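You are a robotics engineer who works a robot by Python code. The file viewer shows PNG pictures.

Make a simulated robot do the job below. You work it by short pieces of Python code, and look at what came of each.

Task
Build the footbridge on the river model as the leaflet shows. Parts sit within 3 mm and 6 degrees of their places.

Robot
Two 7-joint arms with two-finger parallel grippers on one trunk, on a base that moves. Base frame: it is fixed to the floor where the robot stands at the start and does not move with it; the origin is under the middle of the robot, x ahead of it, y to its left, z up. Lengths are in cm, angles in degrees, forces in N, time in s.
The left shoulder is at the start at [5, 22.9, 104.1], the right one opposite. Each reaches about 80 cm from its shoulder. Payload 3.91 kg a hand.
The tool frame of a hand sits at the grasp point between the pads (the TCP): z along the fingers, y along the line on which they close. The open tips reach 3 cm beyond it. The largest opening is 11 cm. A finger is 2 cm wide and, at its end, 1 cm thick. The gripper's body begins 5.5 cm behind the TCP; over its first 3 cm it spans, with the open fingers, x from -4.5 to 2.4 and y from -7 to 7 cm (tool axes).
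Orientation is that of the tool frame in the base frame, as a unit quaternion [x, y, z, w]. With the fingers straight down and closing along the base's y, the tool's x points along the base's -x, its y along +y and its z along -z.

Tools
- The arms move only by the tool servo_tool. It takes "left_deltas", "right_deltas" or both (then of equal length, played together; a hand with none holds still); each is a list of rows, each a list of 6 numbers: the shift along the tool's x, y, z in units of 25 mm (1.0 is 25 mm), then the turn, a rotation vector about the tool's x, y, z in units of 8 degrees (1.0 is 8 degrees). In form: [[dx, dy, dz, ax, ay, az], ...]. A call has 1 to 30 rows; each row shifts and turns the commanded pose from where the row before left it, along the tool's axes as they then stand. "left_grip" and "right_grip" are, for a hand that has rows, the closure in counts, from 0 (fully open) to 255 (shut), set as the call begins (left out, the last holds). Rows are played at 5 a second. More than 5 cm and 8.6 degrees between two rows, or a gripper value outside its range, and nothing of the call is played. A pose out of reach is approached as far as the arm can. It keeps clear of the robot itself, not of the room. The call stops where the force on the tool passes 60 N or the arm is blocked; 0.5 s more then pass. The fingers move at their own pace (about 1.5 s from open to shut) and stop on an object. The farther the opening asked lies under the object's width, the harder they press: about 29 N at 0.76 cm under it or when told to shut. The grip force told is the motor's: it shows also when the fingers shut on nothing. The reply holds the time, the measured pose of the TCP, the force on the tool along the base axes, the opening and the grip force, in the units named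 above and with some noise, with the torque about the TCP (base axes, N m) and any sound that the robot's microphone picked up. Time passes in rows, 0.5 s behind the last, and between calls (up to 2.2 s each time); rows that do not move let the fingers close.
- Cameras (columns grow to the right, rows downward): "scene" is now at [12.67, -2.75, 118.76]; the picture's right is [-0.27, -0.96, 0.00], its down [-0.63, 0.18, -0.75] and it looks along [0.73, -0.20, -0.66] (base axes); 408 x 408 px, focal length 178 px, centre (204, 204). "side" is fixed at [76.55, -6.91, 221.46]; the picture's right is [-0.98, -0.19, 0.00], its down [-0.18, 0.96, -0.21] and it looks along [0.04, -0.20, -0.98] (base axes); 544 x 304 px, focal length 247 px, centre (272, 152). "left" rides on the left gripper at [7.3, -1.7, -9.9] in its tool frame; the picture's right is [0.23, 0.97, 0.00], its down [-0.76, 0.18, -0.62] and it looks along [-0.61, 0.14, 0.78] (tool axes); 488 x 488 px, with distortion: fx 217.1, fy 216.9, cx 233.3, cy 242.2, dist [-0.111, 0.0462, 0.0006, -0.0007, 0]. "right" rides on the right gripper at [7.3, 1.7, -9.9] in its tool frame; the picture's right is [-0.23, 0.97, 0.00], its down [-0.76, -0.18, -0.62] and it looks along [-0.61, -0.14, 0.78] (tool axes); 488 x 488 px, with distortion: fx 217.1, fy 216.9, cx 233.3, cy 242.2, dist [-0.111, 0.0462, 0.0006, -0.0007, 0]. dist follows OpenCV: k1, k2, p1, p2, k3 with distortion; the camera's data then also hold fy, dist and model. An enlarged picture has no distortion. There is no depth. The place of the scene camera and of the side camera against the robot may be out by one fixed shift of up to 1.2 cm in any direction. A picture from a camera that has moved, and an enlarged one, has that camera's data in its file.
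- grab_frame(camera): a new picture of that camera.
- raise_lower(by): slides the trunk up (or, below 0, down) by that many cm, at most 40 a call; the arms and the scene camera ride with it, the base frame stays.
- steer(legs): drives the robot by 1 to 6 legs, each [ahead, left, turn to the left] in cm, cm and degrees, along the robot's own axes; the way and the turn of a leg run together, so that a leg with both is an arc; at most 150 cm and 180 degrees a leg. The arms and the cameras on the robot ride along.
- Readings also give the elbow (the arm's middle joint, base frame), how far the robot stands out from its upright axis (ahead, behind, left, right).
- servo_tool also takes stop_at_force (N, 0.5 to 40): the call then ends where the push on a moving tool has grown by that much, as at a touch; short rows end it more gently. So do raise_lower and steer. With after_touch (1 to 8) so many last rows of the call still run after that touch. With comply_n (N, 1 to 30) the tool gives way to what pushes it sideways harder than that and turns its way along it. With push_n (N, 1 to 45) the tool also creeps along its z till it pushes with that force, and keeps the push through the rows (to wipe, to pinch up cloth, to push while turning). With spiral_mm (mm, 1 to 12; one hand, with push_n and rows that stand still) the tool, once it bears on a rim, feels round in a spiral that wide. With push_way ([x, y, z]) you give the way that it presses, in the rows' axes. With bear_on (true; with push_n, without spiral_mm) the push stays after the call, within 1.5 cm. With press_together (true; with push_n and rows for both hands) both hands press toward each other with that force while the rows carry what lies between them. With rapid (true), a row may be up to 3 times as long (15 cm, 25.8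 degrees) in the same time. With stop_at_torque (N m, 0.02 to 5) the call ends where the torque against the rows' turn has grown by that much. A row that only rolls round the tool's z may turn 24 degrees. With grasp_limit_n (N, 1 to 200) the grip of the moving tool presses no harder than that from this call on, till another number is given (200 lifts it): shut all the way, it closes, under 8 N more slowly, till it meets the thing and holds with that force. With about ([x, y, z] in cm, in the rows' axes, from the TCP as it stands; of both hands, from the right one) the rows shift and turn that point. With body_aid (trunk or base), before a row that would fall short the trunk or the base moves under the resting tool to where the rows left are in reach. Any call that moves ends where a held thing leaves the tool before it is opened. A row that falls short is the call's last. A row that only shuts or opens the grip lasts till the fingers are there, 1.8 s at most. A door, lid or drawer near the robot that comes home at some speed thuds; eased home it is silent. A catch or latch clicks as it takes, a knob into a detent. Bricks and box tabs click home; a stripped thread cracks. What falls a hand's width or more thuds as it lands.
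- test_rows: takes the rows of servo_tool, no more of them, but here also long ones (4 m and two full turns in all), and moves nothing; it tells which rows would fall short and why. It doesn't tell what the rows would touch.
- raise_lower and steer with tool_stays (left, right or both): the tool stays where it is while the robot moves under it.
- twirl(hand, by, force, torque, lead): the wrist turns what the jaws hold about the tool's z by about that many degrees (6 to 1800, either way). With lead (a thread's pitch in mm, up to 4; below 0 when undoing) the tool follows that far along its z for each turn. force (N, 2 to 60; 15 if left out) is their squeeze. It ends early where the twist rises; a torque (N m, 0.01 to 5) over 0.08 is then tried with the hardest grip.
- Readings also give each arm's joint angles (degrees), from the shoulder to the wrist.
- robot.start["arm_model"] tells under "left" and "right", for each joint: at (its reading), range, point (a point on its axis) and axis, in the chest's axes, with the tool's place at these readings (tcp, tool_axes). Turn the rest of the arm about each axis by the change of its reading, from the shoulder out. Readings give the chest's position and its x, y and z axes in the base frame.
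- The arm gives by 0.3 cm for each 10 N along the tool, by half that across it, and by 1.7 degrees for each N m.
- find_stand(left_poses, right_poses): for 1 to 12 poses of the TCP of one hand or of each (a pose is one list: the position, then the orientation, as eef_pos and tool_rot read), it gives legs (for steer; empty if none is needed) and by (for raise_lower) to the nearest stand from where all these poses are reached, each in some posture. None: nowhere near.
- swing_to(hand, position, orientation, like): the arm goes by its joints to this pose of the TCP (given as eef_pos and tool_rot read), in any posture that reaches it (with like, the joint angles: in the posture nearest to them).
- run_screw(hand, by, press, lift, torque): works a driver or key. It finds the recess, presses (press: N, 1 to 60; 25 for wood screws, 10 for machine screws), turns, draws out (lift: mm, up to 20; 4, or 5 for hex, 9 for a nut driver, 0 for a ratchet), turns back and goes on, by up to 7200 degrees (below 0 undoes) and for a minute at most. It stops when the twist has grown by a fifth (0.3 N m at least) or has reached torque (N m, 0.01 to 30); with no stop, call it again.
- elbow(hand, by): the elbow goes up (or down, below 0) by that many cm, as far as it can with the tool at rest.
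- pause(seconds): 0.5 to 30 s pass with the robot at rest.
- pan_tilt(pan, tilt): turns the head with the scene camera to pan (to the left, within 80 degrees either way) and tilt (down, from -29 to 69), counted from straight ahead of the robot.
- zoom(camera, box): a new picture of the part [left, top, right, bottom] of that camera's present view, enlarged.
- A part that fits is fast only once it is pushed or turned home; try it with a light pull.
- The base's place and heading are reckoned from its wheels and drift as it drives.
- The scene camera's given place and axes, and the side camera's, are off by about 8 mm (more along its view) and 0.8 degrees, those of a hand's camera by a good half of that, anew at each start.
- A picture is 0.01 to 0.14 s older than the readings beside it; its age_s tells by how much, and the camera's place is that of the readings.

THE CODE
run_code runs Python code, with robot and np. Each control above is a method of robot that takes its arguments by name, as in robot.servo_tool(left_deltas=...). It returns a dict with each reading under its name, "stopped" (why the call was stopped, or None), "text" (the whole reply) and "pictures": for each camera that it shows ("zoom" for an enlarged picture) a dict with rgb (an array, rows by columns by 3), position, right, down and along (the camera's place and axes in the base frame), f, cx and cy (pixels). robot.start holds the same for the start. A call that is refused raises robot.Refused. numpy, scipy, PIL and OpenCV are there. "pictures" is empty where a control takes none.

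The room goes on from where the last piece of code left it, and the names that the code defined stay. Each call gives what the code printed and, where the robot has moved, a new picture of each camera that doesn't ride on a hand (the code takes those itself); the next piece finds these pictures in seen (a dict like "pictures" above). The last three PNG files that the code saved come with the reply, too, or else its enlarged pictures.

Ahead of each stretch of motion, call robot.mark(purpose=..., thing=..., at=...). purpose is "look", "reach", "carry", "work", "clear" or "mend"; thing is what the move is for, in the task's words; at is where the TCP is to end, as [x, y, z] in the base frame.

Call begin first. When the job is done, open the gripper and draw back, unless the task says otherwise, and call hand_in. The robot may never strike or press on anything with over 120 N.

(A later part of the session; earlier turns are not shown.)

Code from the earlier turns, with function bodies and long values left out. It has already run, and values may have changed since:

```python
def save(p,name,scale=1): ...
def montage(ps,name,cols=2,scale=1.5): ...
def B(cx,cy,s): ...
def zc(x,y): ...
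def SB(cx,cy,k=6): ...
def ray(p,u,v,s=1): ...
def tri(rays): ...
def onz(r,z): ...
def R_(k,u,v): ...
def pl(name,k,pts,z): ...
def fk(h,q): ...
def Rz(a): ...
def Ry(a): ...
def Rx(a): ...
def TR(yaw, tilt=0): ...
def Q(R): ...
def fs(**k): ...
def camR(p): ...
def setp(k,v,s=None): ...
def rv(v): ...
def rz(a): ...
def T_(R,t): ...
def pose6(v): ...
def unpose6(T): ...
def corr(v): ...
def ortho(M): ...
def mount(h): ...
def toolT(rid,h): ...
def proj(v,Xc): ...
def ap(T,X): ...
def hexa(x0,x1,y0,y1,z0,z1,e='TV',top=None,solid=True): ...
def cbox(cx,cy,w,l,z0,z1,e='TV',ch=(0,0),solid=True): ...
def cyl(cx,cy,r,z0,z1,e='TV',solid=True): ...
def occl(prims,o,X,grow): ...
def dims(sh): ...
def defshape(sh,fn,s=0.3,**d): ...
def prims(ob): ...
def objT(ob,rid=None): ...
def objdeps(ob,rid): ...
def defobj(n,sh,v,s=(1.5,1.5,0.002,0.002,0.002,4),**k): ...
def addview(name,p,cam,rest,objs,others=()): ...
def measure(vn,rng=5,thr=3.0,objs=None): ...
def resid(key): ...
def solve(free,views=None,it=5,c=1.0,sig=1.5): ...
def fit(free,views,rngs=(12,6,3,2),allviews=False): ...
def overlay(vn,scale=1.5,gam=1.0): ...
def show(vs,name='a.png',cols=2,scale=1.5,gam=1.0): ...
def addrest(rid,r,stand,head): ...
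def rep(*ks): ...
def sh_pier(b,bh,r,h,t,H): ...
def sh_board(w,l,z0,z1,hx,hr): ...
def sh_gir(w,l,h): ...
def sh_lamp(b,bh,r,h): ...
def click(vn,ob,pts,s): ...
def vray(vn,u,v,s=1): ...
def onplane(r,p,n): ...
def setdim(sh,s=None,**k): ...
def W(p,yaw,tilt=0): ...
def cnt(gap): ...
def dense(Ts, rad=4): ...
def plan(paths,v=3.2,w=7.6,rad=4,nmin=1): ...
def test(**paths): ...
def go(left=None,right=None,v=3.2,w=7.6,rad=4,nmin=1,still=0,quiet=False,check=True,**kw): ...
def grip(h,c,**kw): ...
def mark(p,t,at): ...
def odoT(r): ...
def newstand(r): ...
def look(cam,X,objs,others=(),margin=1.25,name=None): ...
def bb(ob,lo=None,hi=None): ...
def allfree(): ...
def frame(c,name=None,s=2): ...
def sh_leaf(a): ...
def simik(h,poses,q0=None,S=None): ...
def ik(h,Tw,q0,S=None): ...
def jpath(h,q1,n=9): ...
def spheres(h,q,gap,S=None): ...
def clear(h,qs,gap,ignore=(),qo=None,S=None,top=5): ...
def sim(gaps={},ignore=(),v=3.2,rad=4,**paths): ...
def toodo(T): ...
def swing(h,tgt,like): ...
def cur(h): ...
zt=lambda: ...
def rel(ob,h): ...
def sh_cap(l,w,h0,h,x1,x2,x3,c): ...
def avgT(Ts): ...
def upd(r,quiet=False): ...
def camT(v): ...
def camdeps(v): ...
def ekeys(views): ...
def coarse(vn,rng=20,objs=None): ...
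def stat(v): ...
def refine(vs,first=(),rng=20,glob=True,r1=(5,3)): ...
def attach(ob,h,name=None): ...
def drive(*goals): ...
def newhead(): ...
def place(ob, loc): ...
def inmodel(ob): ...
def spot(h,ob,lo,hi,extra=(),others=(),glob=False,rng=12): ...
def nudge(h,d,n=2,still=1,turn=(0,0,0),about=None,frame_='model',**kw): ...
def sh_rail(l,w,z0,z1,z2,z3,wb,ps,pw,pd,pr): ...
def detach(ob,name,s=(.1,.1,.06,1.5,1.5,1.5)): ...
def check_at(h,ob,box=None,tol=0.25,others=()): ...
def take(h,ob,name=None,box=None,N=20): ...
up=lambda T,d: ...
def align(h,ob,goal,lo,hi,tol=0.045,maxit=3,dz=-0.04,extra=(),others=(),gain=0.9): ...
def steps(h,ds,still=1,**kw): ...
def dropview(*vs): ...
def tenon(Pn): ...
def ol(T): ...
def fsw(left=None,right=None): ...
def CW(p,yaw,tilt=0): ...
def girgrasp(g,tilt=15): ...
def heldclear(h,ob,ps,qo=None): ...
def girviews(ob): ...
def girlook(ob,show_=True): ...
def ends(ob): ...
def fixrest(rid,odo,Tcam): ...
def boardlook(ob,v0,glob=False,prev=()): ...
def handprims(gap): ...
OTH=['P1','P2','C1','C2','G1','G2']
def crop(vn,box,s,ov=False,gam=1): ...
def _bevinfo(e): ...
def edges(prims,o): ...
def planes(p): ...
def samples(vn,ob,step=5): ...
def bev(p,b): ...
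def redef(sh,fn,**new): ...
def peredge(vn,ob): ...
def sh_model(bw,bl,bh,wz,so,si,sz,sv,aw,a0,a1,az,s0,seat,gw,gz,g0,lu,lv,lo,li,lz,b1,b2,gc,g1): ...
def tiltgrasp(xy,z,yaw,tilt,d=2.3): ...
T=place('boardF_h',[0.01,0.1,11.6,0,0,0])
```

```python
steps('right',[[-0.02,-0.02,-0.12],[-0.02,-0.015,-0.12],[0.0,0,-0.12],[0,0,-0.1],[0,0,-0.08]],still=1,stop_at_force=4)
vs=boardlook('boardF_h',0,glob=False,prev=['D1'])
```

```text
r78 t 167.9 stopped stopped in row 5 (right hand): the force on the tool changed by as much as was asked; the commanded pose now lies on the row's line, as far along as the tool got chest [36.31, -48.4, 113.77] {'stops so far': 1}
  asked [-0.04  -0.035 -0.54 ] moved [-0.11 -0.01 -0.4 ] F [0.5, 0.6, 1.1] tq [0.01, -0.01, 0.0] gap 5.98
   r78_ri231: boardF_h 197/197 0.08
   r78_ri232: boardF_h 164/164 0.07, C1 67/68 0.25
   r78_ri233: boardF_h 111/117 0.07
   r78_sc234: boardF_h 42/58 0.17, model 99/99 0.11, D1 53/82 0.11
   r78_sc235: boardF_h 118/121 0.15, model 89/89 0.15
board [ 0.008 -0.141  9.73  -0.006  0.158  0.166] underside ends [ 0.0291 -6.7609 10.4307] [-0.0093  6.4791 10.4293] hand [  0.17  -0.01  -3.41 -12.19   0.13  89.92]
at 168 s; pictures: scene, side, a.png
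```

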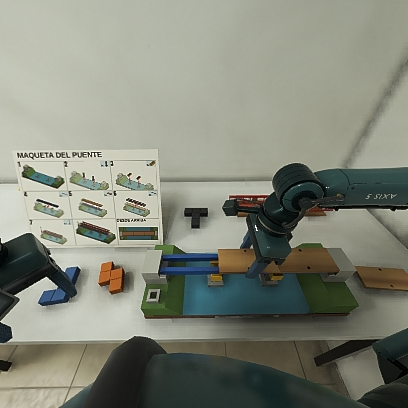

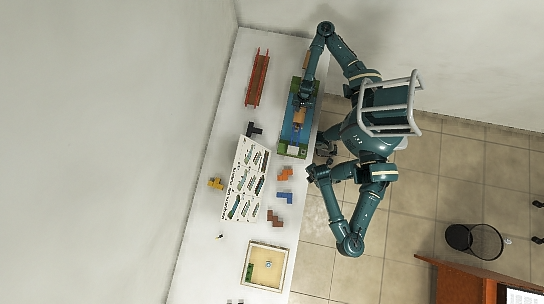

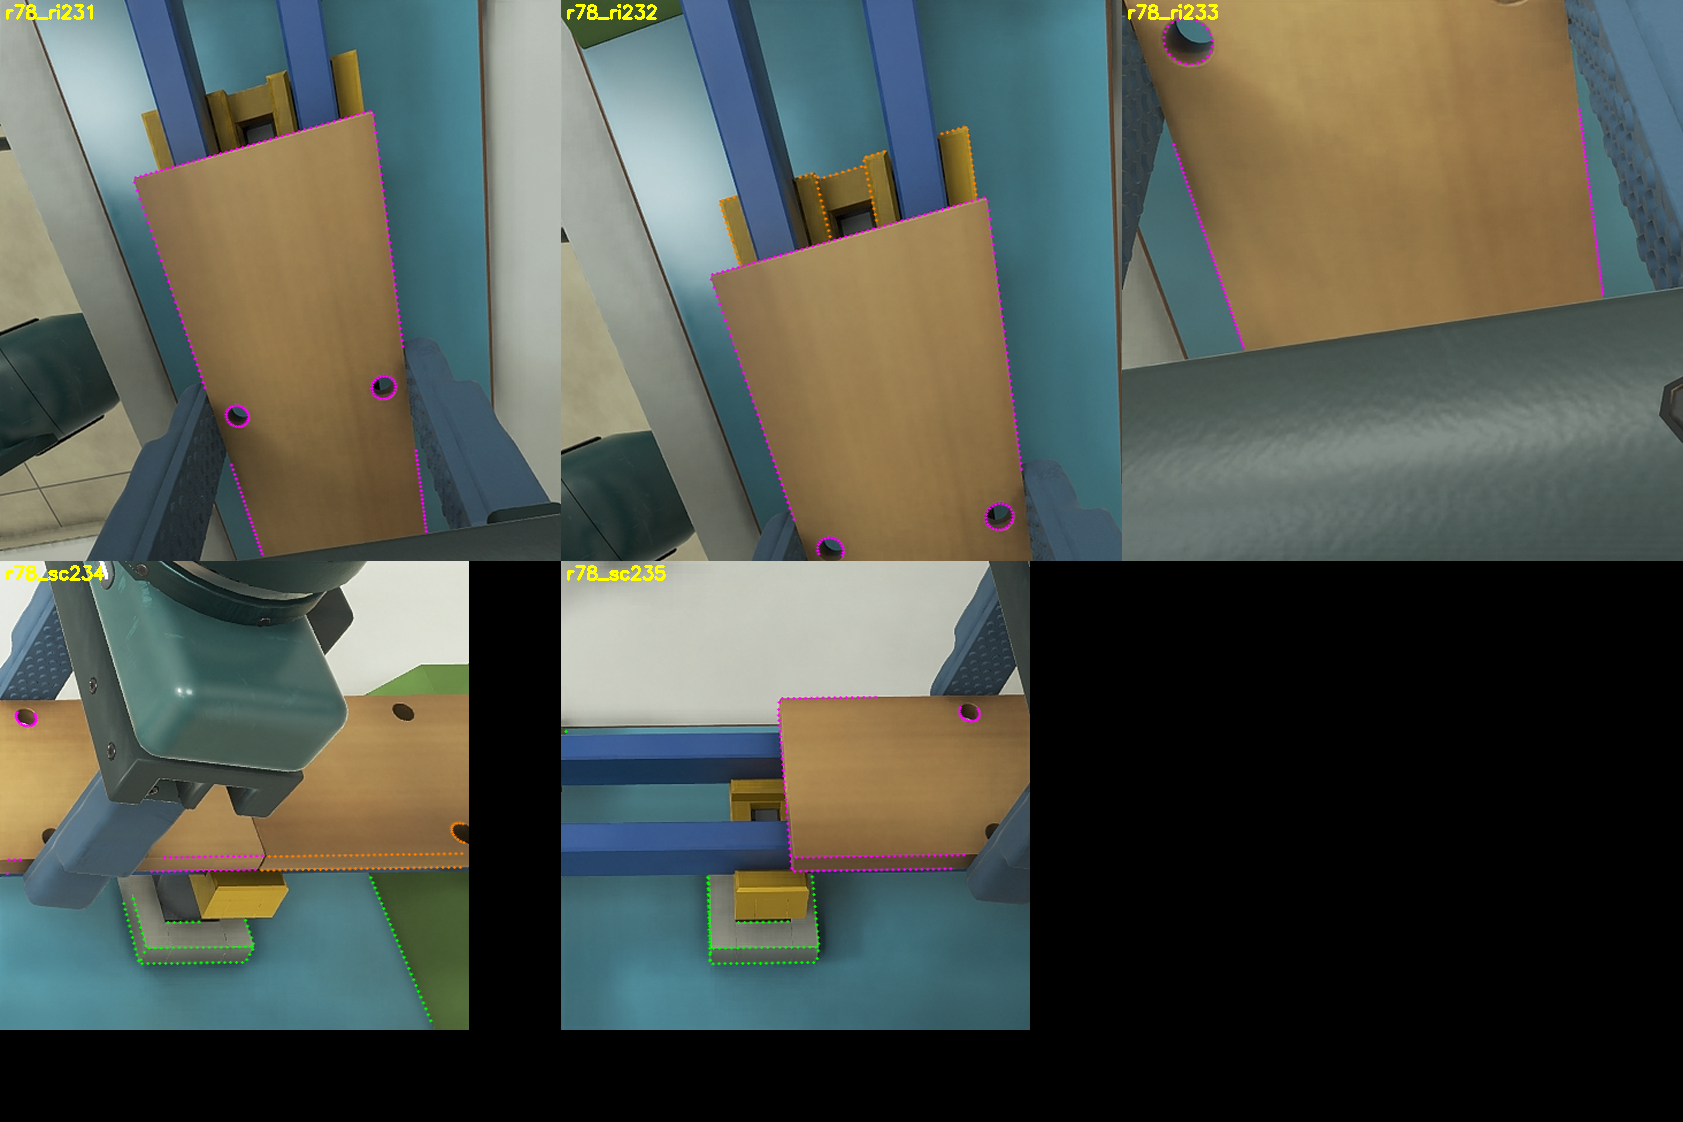

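```python
vs=refine([look('scene',bb('boardR'),['boardR'],['model'])],['boardR'],rng=10,glob=False);rep('boardR')
Tb=objT('boardR');yb=np.degrees(np.arctan2(Tb[1,0],Tb[0,0]));print(Tb[:3,3],yb)
T0=cur('right')
for tl in (-12,0,10):
    Tg=tiltgrasp(Tb[:2,3],zt()+3.4,yb-90,tl)
    print('tilt',tl,Tg[:3,3])
    pR=[up(T0,5.5),W([70.5,-85,99],-93,(tl-12)/2),up(Tg,14),up(Tg,4)]
    sim(right=pR+[Tg],gaps={'right':7.8},ignore=('boardF_h',))
show(vs,'a.png',1,1.5)
```

```text
r78_sc236: boardR 254/255 0.11
boardR [ 70.141 -97.7     0.      0.      0.     -6.016] sd [0.091 0.1   0.002 0.002 0.002 0.107]
[ 70.1411 -97.6999  79.9937] -6.016360993570119
tilt -12 [ 70.0909 -98.1754  83.3937]
right 6 [ 70.7 -70.7  98.8] q [ 96.  92. -87. 138. -78.  85. -28.] elb [  54. -100.  114.] err 0.000
right 13 [ 70.3 -92.1  98.1] q [ 96. 118. -88. 116. -78.  94. -72.] elb [  40. -100.  113.] err 0.000
right 20 [ 70.1 -98.2  83.4] q [  95.  116. -114.  101.  -84.   70.  -88.] elb [  41. -100.  112.] err 0.000
  clear right [('boardR', (0.3, 'finger', 20)), ('table', (0.4, 'finger', 20)), ('G1', (1.2, 'finger', 0)), ('G2', (1.2, 'finger', 0)), ('C2', (3.9, 'finger', 0))]
20 every row is in reach
tilt 0 [ 70.1411 -97.6999  83.3937]
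right 6 [ 70.7 -70.6  98.8] q [ 96.  90. -87. 139. -79.  87. -25.] elb [ 55. -99. 114.] err 0.000
right 13 [ 70.3 -91.8  98.1] q [ 96. 116. -87. 121. -85.  97. -66.] elb [  42. -100.  113.] err 0.000
right 20 [ 70.1 -97.7  83.4] q [  92.  114. -113.  109.  -98.   70.  -74.] elb [  42. -101.  113.] err 0.000
  clear right [('table', (0.3, 'finger', 20)), ('boardR', (0.3, 'finger', 20)), ('G1', (1.2, 'finger', 0)), ('G2', (1.2, 'finger', 0)), ('C2', (3.9, 'finger', 0))]
20 every row is in reach
tilt 10 [ 70.1829 -97.3027  83.3937]
right 6 [ 70.6 -71.4  98.8] q [ 97.  90. -87. 139. -80.  90. -25.] elb [ 55. -99. 114.] err 0.000
right 12 [ 70.4 -90.5  98.3] q [ 96. 113. -87. 125. -90. 100. -60.] elb [  43. -101.  113.] err 0.000
right 19 [ 70.2 -97.3  83.4] q [  88.  112. -112.  114. -109.   73.  -63.] elb [  43. -101.  113.] err 0.000
  clear right [('boardR', (0.3, 'finger', 19)), ('table', (0.4, 'finger', 19)), ('G1', (1.2, 'finger', 0)), ('G2', (1.2, 'finger', 0)), ('model', (2.6, 'cam', 17))]
19 every row is in reach
at 168 s; pictures: scene, side, a.png
```

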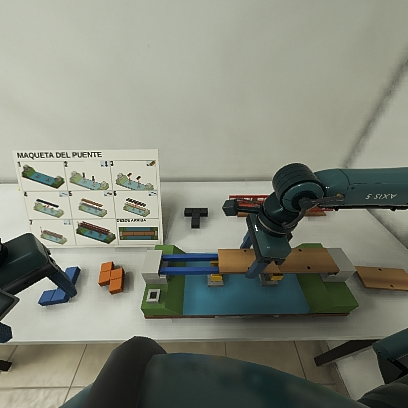

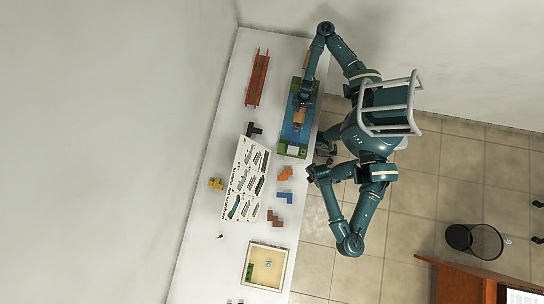

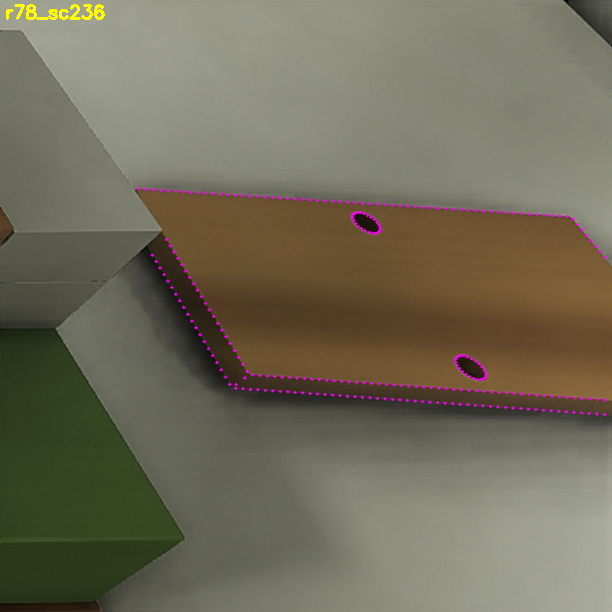

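```python
T0=cur('right');Tg=tiltgrasp(Tb[:2,3],zt()+3.4,yb-90,-6)
mark('clear','deck board',up(T0,5.5))
grip('right',cnt(7.8));detach('boardF_h','D2')
mark('reach','deck board',Tg)
pR=[up(T0,5.5),W([70.5,-85,99],-93,-9),up(Tg,14),up(Tg,4)]
sim(right=pR,gaps={'right':7.8})
go(right=pR,still=1)
vs=refine([look('right',bb('boardR'),['boardR'],['model']),look('right',bb('model',(-8,-31,0),(8,-24,8)),['model','boardR']),
  look('scene',bb('D1'),['D1','D2','model'],OTH),look('scene',bb('D2'),['D1','D2','model'],OTH)],['boardR','D2'],rng=10,glob=False)
rep('boardR');print(inmodel('D1'),inmodel('D2'));show(vs,'a.png',2,1.3,.85)
```

```text
r79 t 168.7 stopped None chest [36.31, -48.4, 113.78] {'left_mean force': [-0.26, -0.01, -0.15], 'right_mean force': [-0.14, 0.17, 0.06], 'stops so far': 1}
  left [ 59.22 -22.88  99.64   0.05   0.05  43.48] F [-0.9, 0.2, -0.2] gap 7.59 0.0 elb [ 45.   4. 121.] q [ 114.   58. -104.  139.  -76.   85.  -72.]
  right [ 70.84 -59.25  93.08  -0.04  12.2  -90.8 ] F [-0.7, 0.4, -0.3] gap 7.88 0.1 elb [ 68. -92. 113.] q [ 88.  66. -94. 137. -93.  75.  -4.]
right 6 [ 70.6 -71.3  98.8] q [ 96.  92. -87. 138. -78.  87. -28.] elb [  54. -100.  114.] err 0.000
right 12 [ 70.3 -90.3  98.3] q [ 96. 116. -87. 121. -81.  95. -66.] elb [  41. -100.  113.] err 0.000
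right 18 [ 70.1 -97.9  87.4] q [  94.  118. -106.  107.  -89.   77.  -81.] elb [  40. -100.  113.] err 0.000
  clear right [('D2', (0.3, 'finger', 0)), ('G2', (1.1, 'finger', 0)), ('G1', (1.2, 'finger', 0)), ('boardR', (2.8, 'finger', 18)), ('C2', (4.1, 'finger', 0))]
18 every row is in reach
r80 t 172.8 stopped None chest [36.33, -48.39, 113.89] {'stops so far': 1}
  left [ 59.22 -22.88  99.64   0.03   0.05  43.47] F [0.1, -0.2, 0.2] gap 7.59 0.0 elb [ 44.   4. 121.] q [ 114.   58. -104.  139.  -77.   85.  -72.]
  right [ 69.89 -98.    87.49   0.03   5.85 -96.27] F [0.0, -0.7, -0.4] gap 7.88 0.0 elb [  42. -100.  112.] q [  94.  118. -106.  108.  -90.   77.  -80.]
  miss right [-0.22 -0.06  0.09] [-0.15 -0.01 -0.25]
   r80_ri237: boardR 252/252 0.08
   r80_ri238: boardR 143/143 0.15
   r80_sc239: D1 257/257 0.15, D2 37/37 0.15, model 180/182 0.15
   r80_sc240: D1 54/54 0.19, D2 247/254 0.13, model 114/116 0.13
boardR [ 70.036 -97.713   0.      0.      0.     -6.191] sd [0.06  0.061 0.002 0.002 0.002 0.089]
[  0.024 -13.411   9.744   0.057  -0.067   0.148] [ 0.009 -0.114  9.73   0.143 -0.087  0.296]
at 173 s; pictures: scene, side, a.png
```

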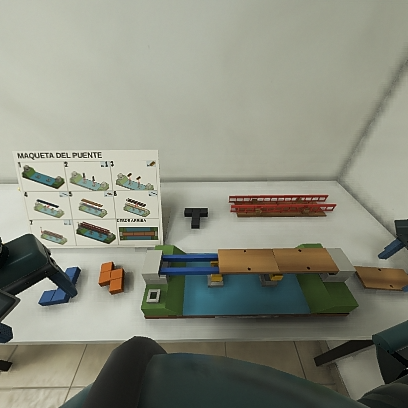

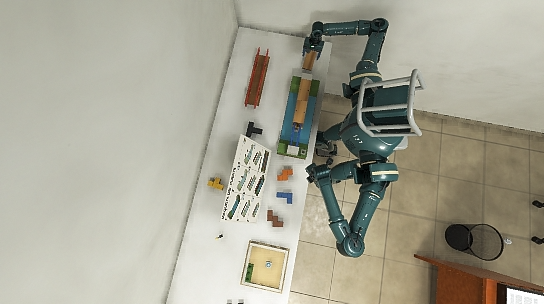

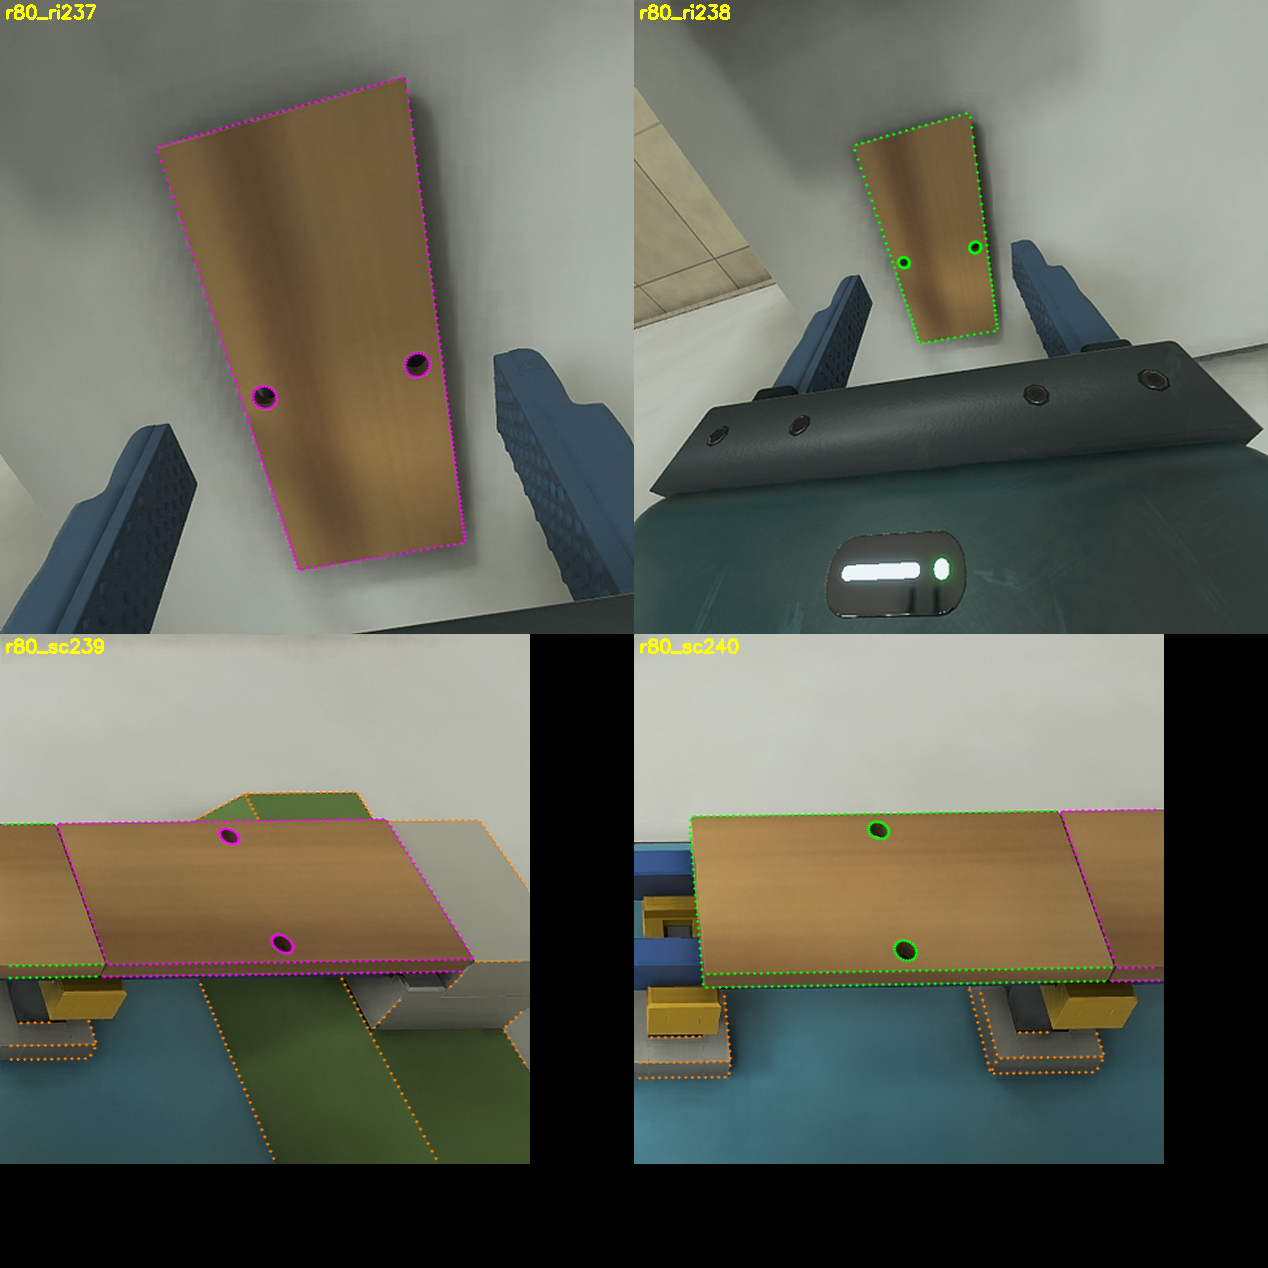

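```python
Tb=objT('boardR');yb=np.degrees(np.arctan2(Tb[1,0],Tb[0,0]))
Tg=tiltgrasp(Tb[:2,3],zt()+3.42,yb-90,-6)
go(right=[Tg],v=1.6,still=1,stop_at_force=8)
check_at('right','boardR')
vs=take('right','boardR',N=25)
T0=cur('right');Tp=place('boardR_h',[0,13.3,12.6,0,0,0])
pR=[up(T0,13.5),place('boardR_h',[0,-24,14.5,0,0,-2]),place('boardR_h',[0,11,14.5,0,0,0]),Tp]
sim(right=pR,gaps={'right':6});heldclear('right','boardR_h',plan(dict(right=pR),rad=4)[1]['right'])
show(vs,'a.png',1,1.3)
```

```text
r81 t 174.8 stopped None chest [36.34, -48.4, 113.89] {'stops so far': 1}
  left [ 59.23 -22.89  99.64   0.04   0.05  43.46] F [0.5, 0.5, 0.4] gap 7.59 0.0 elb [ 44.   4. 121.] q [ 114.   58. -104.  139.  -77.   85.  -72.]
  right [ 69.99 -97.96  83.47   0.04   5.91 -96.36] F [0.4, -0.1, -0.1] gap 7.88 0.0 elb [  43. -100.  113.] q [  92.  115. -113.  105.  -90.   69.  -81.]
  miss right [-0.02 -0.01  0.06] [-0.09 -0.03 -0.17]
   r81_ri241: boardR 225/225 0.09
rel [ 0.129  0.021 -3.457 -5.91   0.059 90.161]
boardR_h [ 0.1287  0.0207 -3.4567 -5.9104  0.0593 90.161 ]
r82 t 175.8 stopped None chest [36.33, -48.39, 113.89] {'left_mean force': [0.11, -0.07, 0.07], 'right_mean force': [0.13, 0.12, 0.04], 'stops so far': 1}
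  left [ 59.22 -22.88  99.64   0.04   0.05  43.47] F [0.2, 1.2, 0.6] gap 7.59 0.1 elb [ 44.   4. 121.] q [ 114.   58. -104.  139.  -77.   85.  -72.]
  right [ 70.08 -97.96  83.52   0.07   5.91 -96.28] F [-1.1, -0.1, -0.2] gap 5.97 23.1 elb [  43. -100.  113.] q [  92.  115. -113.  105.  -90.   69.  -81.]
   r82_ri242: boardR_h 195/195 0.10
boardR_h [ 0.125 -0.003 -3.466 -5.817 -0.178 90.015] sd [0.008 0.009 0.018 0.294 0.45  0.08 ]
right 7 [ 70.2 -90.4  97.5] q [ 94. 116. -88. 122. -83.  94. -65.] elb [  41. -100.  113.] err 0.000
right 14 [ 70.6 -68.   98. ] q [ 94.  82. -87. 139. -82.  89. -16.] elb [ 59. -98. 114.] err 0.000
right 22 [ 71.  -45.6  96.1] q [ 92.  32. -90. 121. -89.  84.  14.] elb [ 76. -77. 115.] err 0.001
  clear right [('table', (0.5, 'finger', 0)), ('G1', (2.8, 'finger', 22)), ('G2', (2.8, 'finger', 22)), ('model', (3.5, 'finger', 8)), ('D1', (3.6, 'finger', 11))]
22 every row is in reach
  held boardR_h [('D2', (2.0, 22)), ('model', (2.1, 22)), ('G1', (3.0, 22)), ('G2', (3.0, 22)), ('D1', (3.6, 8))]
at 176 s; pictures: scene, side, a.png
```

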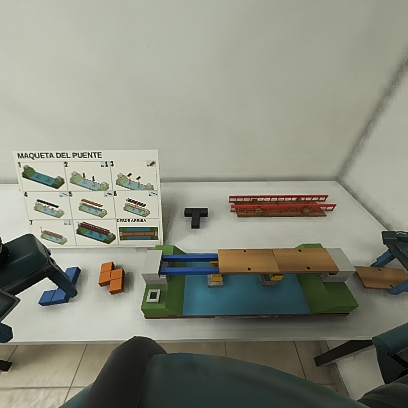

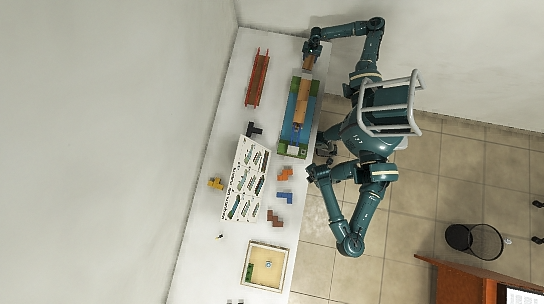

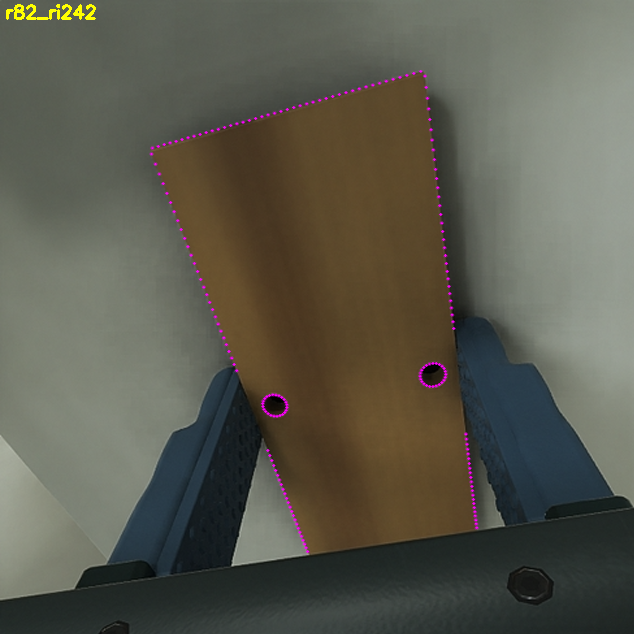

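```python
mark('carry','deck board',place('boardR_h',[0,13.26,9.74,0,0,0]))
pR=[up(T0,13.5),place('boardR_h',[0,-24,14.5,0,0,-2]),place('boardR_h',[0,12.5,14.3,0,0,0]),place('boardR_h',[0,13.28,11.2,0,0,0])]
go(right=pR,rad=3,still=2)
vs=boardlook('boardR_h',13.3,glob=False,prev=['D2'])
```

```text
r83 t 180.9 stopped None chest [36.33, -48.4, 113.85] {'left_mean force': [-0.12, -0.26, -0.24], 'right_mean force': [0.5, 0.12, -1.25], 'stops so far': 1}
  left [ 59.23 -22.88  99.63   0.07   0.07  43.5 ] F [-0.6, -0.4, 0.3] gap 7.59 0.0 elb [ 44.   4. 121.] q [ 114.   58. -104.  139.  -77.   85.  -72.]
  right [ 70.93 -45.78  94.64  -0.5    5.9  -90.93] F [-0.3, -0.3, 0.0] gap 5.97 22.9 elb [ 77. -76. 114.] q [ 91.  32. -92. 121. -91.  82.  14.]
  miss right [-0.08 -0.12 -0.01] [0.08 0.32 0.1 ]
   r83_ri243: boardR_h 199/199 0.07, model 352/360 0.21
   r83_ri244: boardR_h 167/167 0.10
   r83_ri245: boardR_h 137/143 0.08
   r83_sc246: boardR_h 83/83 0.14, model 88/88 0.15, D2 157/169 0.11
   r83_sc247: boardR_h 87/87 0.19, model 199/210 0.18
board [-0.128 13.163 11.164  0.021  0.65   0.214] underside ends [-0.0953  6.5428 11.8615] [-0.1448 19.7827 11.8664] hand [ 0.13 -0.01 -3.47 -5.86  0.14 90.01]
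at 181 s; pictures: scene, side, a.png
```

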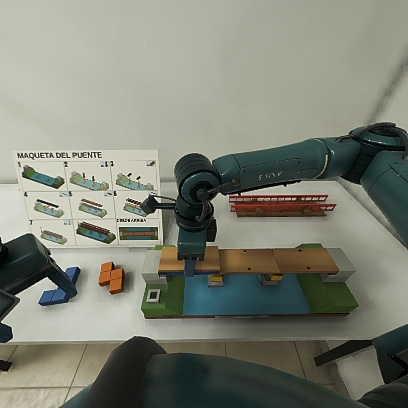

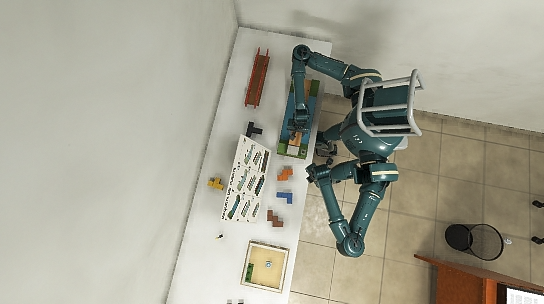

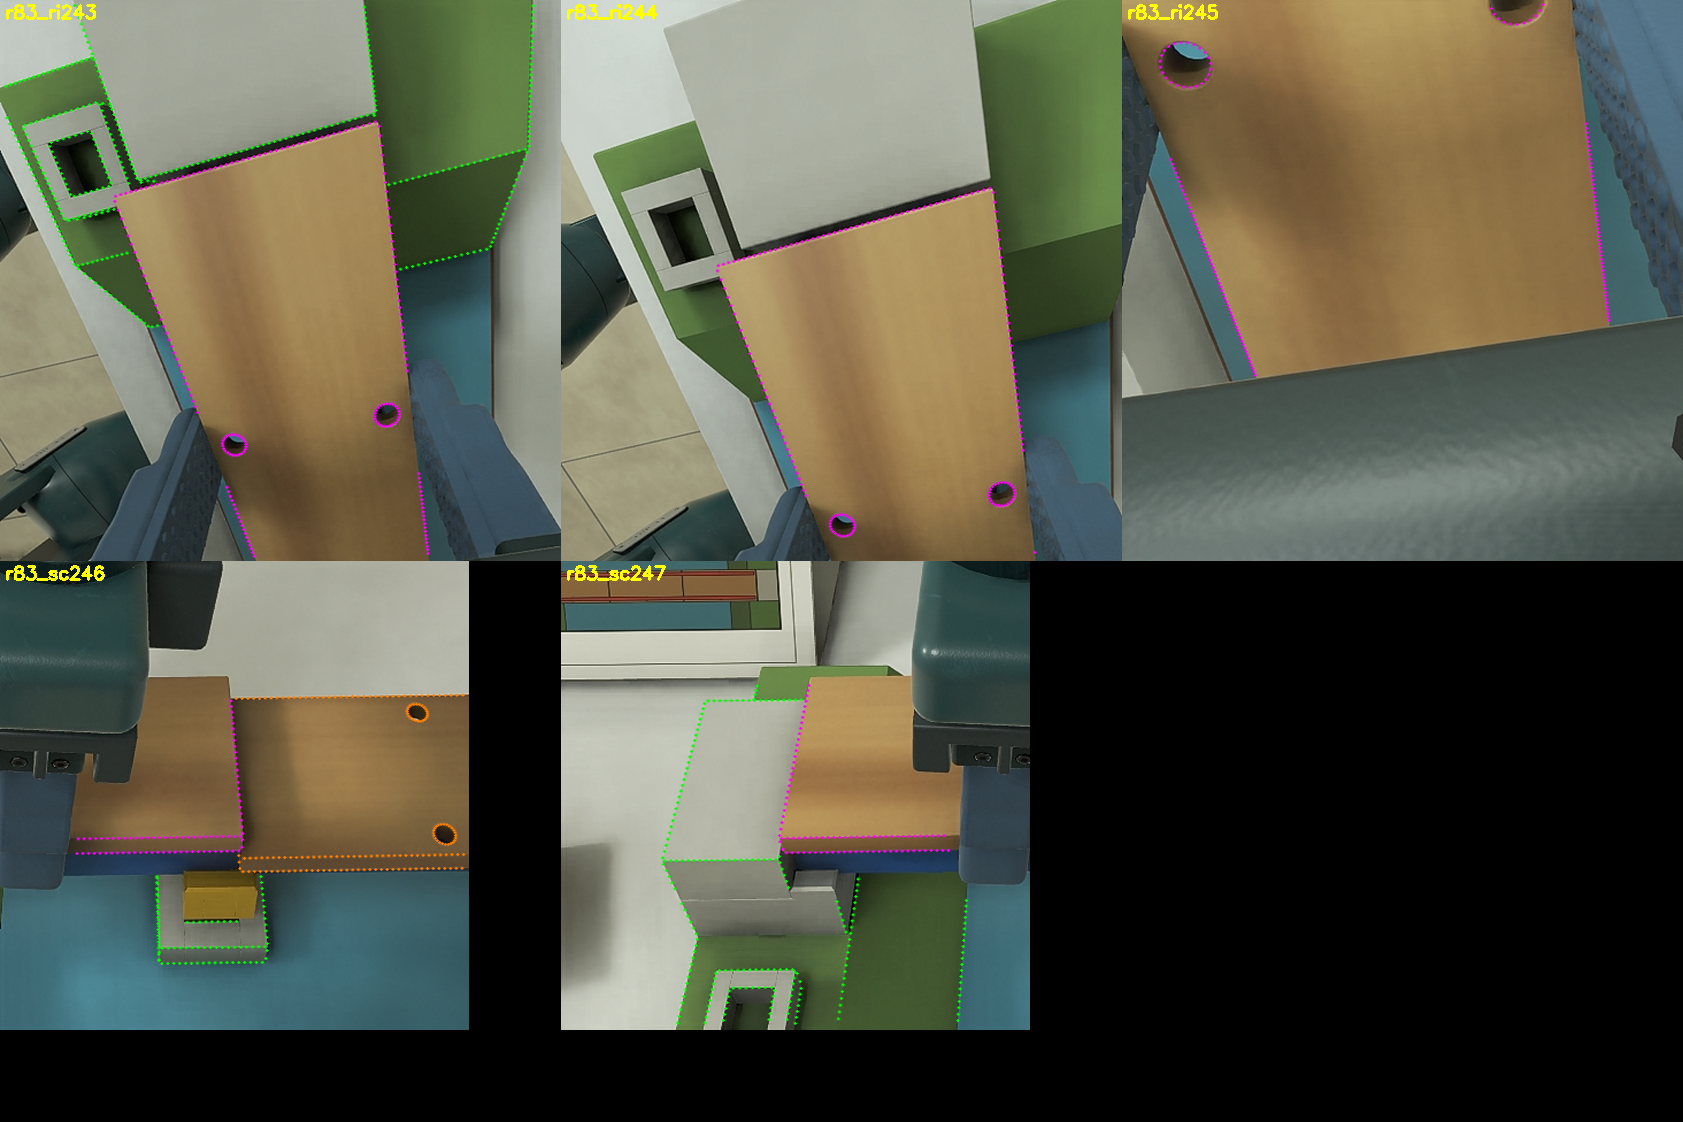

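```python
nudge('right',[0.11,0.10,-0.42],n=2,still=1,turn=(0,-0.45,0),about=ap(objT('model'),[-0.128,13.163,12]))
vs=boardlook('boardR_h',13.3,glob=False,prev=['D2'])
```

```text
r84 t 181.6 stopped None chest [36.33, -48.39, 113.85] {'stops so far': 1}
  asked [ 0.11  0.1  -0.42] moved [ 0.09  0.13 -0.41] F [-0.3, -0.4, -0.7] tq [0.0, -0.04, 0.01] gap 5.97
   r84_ri248: boardR_h 200/200 0.06, model 346/361 0.20
   r84_ri249: boardR_h 167/167 0.06
   r84_ri250: boardR_h 138/143 0.05
   r84_sc251: boardR_h 81/81 0.16, model 88/88 0.15, D2 164/170 0.12
   r84_sc252: boardR_h 83/85 0.17, model 197/208 0.19
board [-0.008 13.266 10.765 -0.074  0.128  0.216] underside ends [ 0.0185  6.647  11.4735] [-0.0314 19.8869 11.4564] hand [ 0.13 -0.01 -3.47 -5.87  0.13 90.01]
at 182 s; pictures: scene, side, a.png
```

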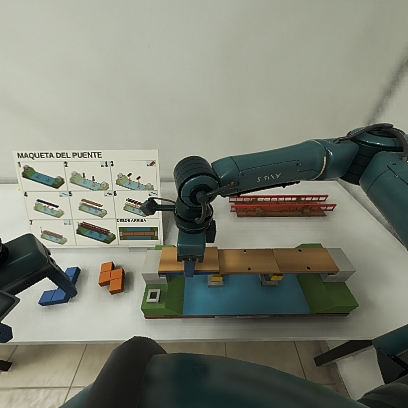

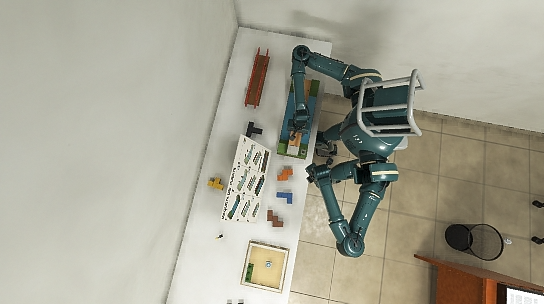

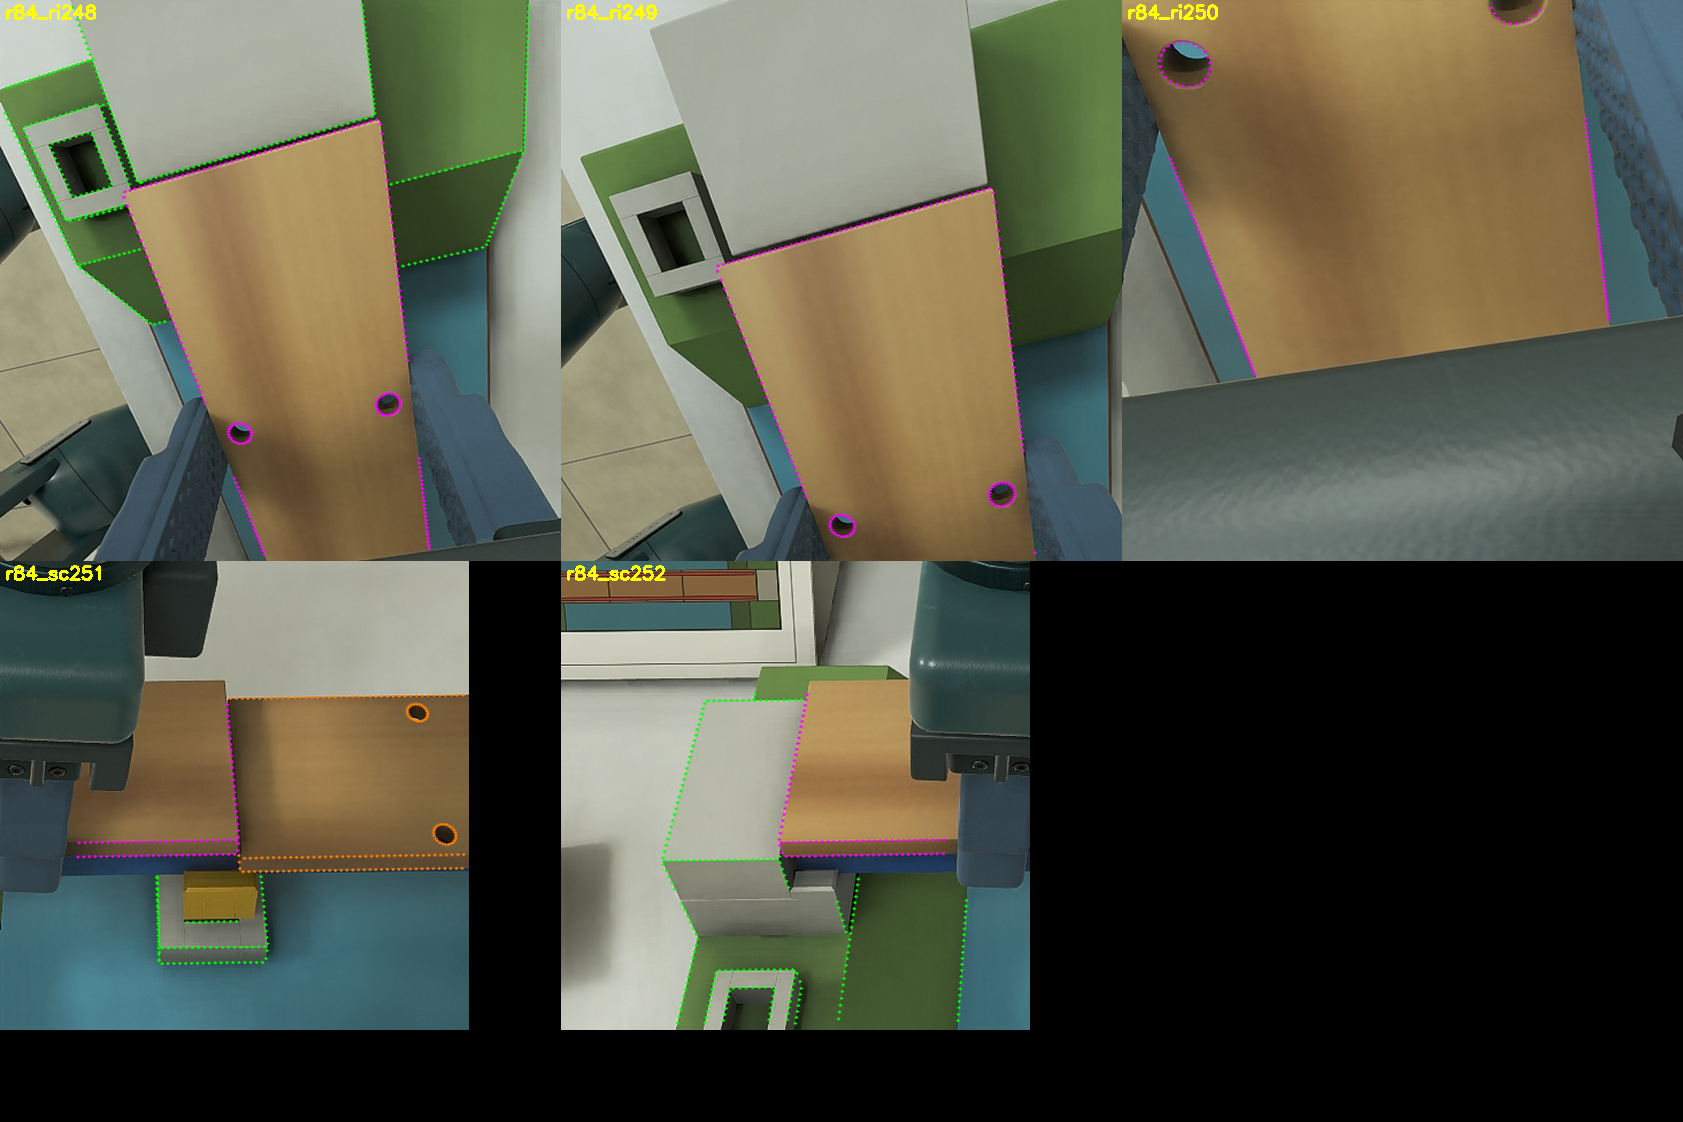

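```python
steps('right',[[0,0,-0.15],[0,0,-0.15],[0,-0.01,-0.17],[0,-0.01,-0.17],[0,0,-0.17],[0,0,-0.14],[0,0,-0.12],[0,0,-0.1]],still=1,stop_at_force=4)
vs=boardlook('boardR_h',13.3,glob=False,prev=['D2'])
```

```text
r85 t 183.6 stopped None chest [36.32, -48.4, 113.85] {'stops so far': 1}
  asked [ 0.   -0.02 -1.17] moved [-0.08  0.11 -1.03] F [-0.3, -0.4, 1.6] tq [0.01, -0.04, 0.01] gap 5.97
   r85_ri253: boardR_h 191/191 0.05, model 344/363 0.21
   r85_ri254: boardR_h 167/167 0.06
   r85_ri255: boardR_h 135/141 0.12
   r85_sc256: boardR_h 79/80 0.20, model 88/88 0.26, D2 189/192 0.12
   r85_sc257: boardR_h 83/83 0.08, model 201/206 0.13
board [-0.078 13.304  9.735 -0.034  0.104  0.211] underside ends [-0.0523  6.6845 10.4389] [-0.1011 19.9244 10.4311] hand [ 0.13 -0.01 -3.46 -5.87  0.15 90.01]
at 184 s; pictures: scene, side, a.png
```

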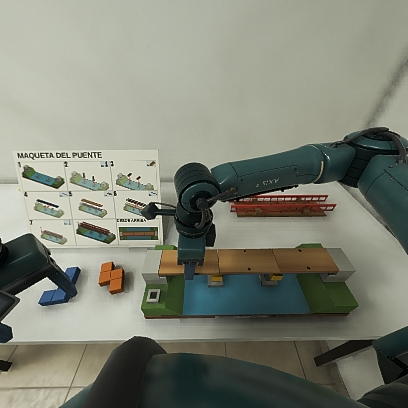

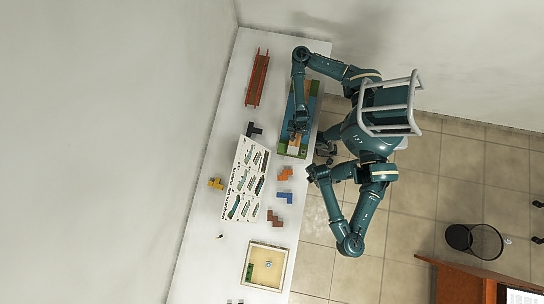

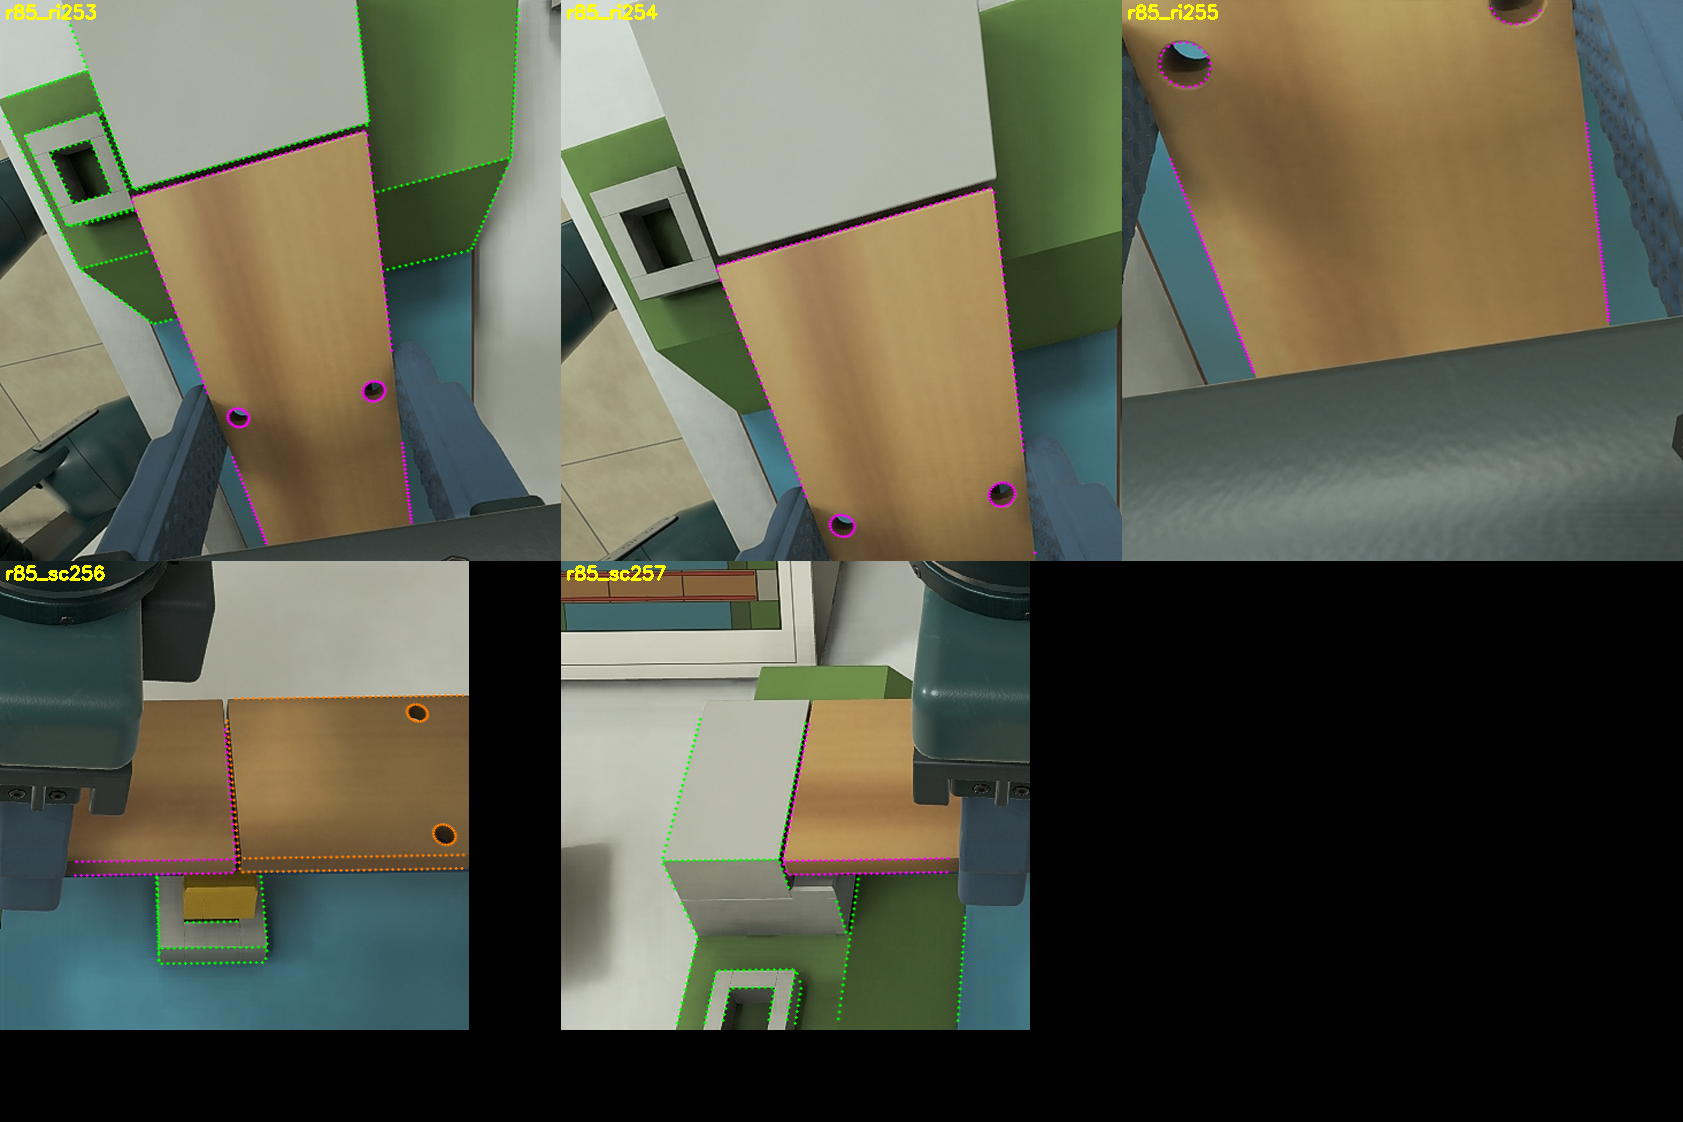

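```python
nudge('right',[0.055,-0.06,0.03],n=1,still=1)
vs=boardlook('boardR_h',13.3,glob=False,prev=['D2'])
```

```text
r86 t 184.1 stopped None chest [36.33, -48.39, 113.85] {'stops so far': 1}
  asked [ 0.055 -0.06   0.03 ] moved [ 0.03 -0.09  0.01] F [-0.8, 0.0, -0.5] tq [-0.03, 0.02, 0.03] gap 5.97
   r86_ri258: boardR_h 190/190 0.07, model 356/370 0.19
   r86_ri259: boardR_h 167/167 0.08
   r86_ri260: boardR_h 138/142 0.08
   r86_sc261: boardR_h 79/80 0.12, model 88/88 0.27, D2 167/167 0.17
   r86_sc262: boardR_h 83/83 0.08, model 198/206 0.12
board [-0.075 13.212  9.735 -0.005  0.157  0.232] underside ends [-0.0463  6.5921 10.4356] [-0.0999 19.832  10.4344] hand [ 0.13 -0.01 -3.47 -5.86  0.15 90.  ]
at 184 s; pictures: scene, side, a.png
```

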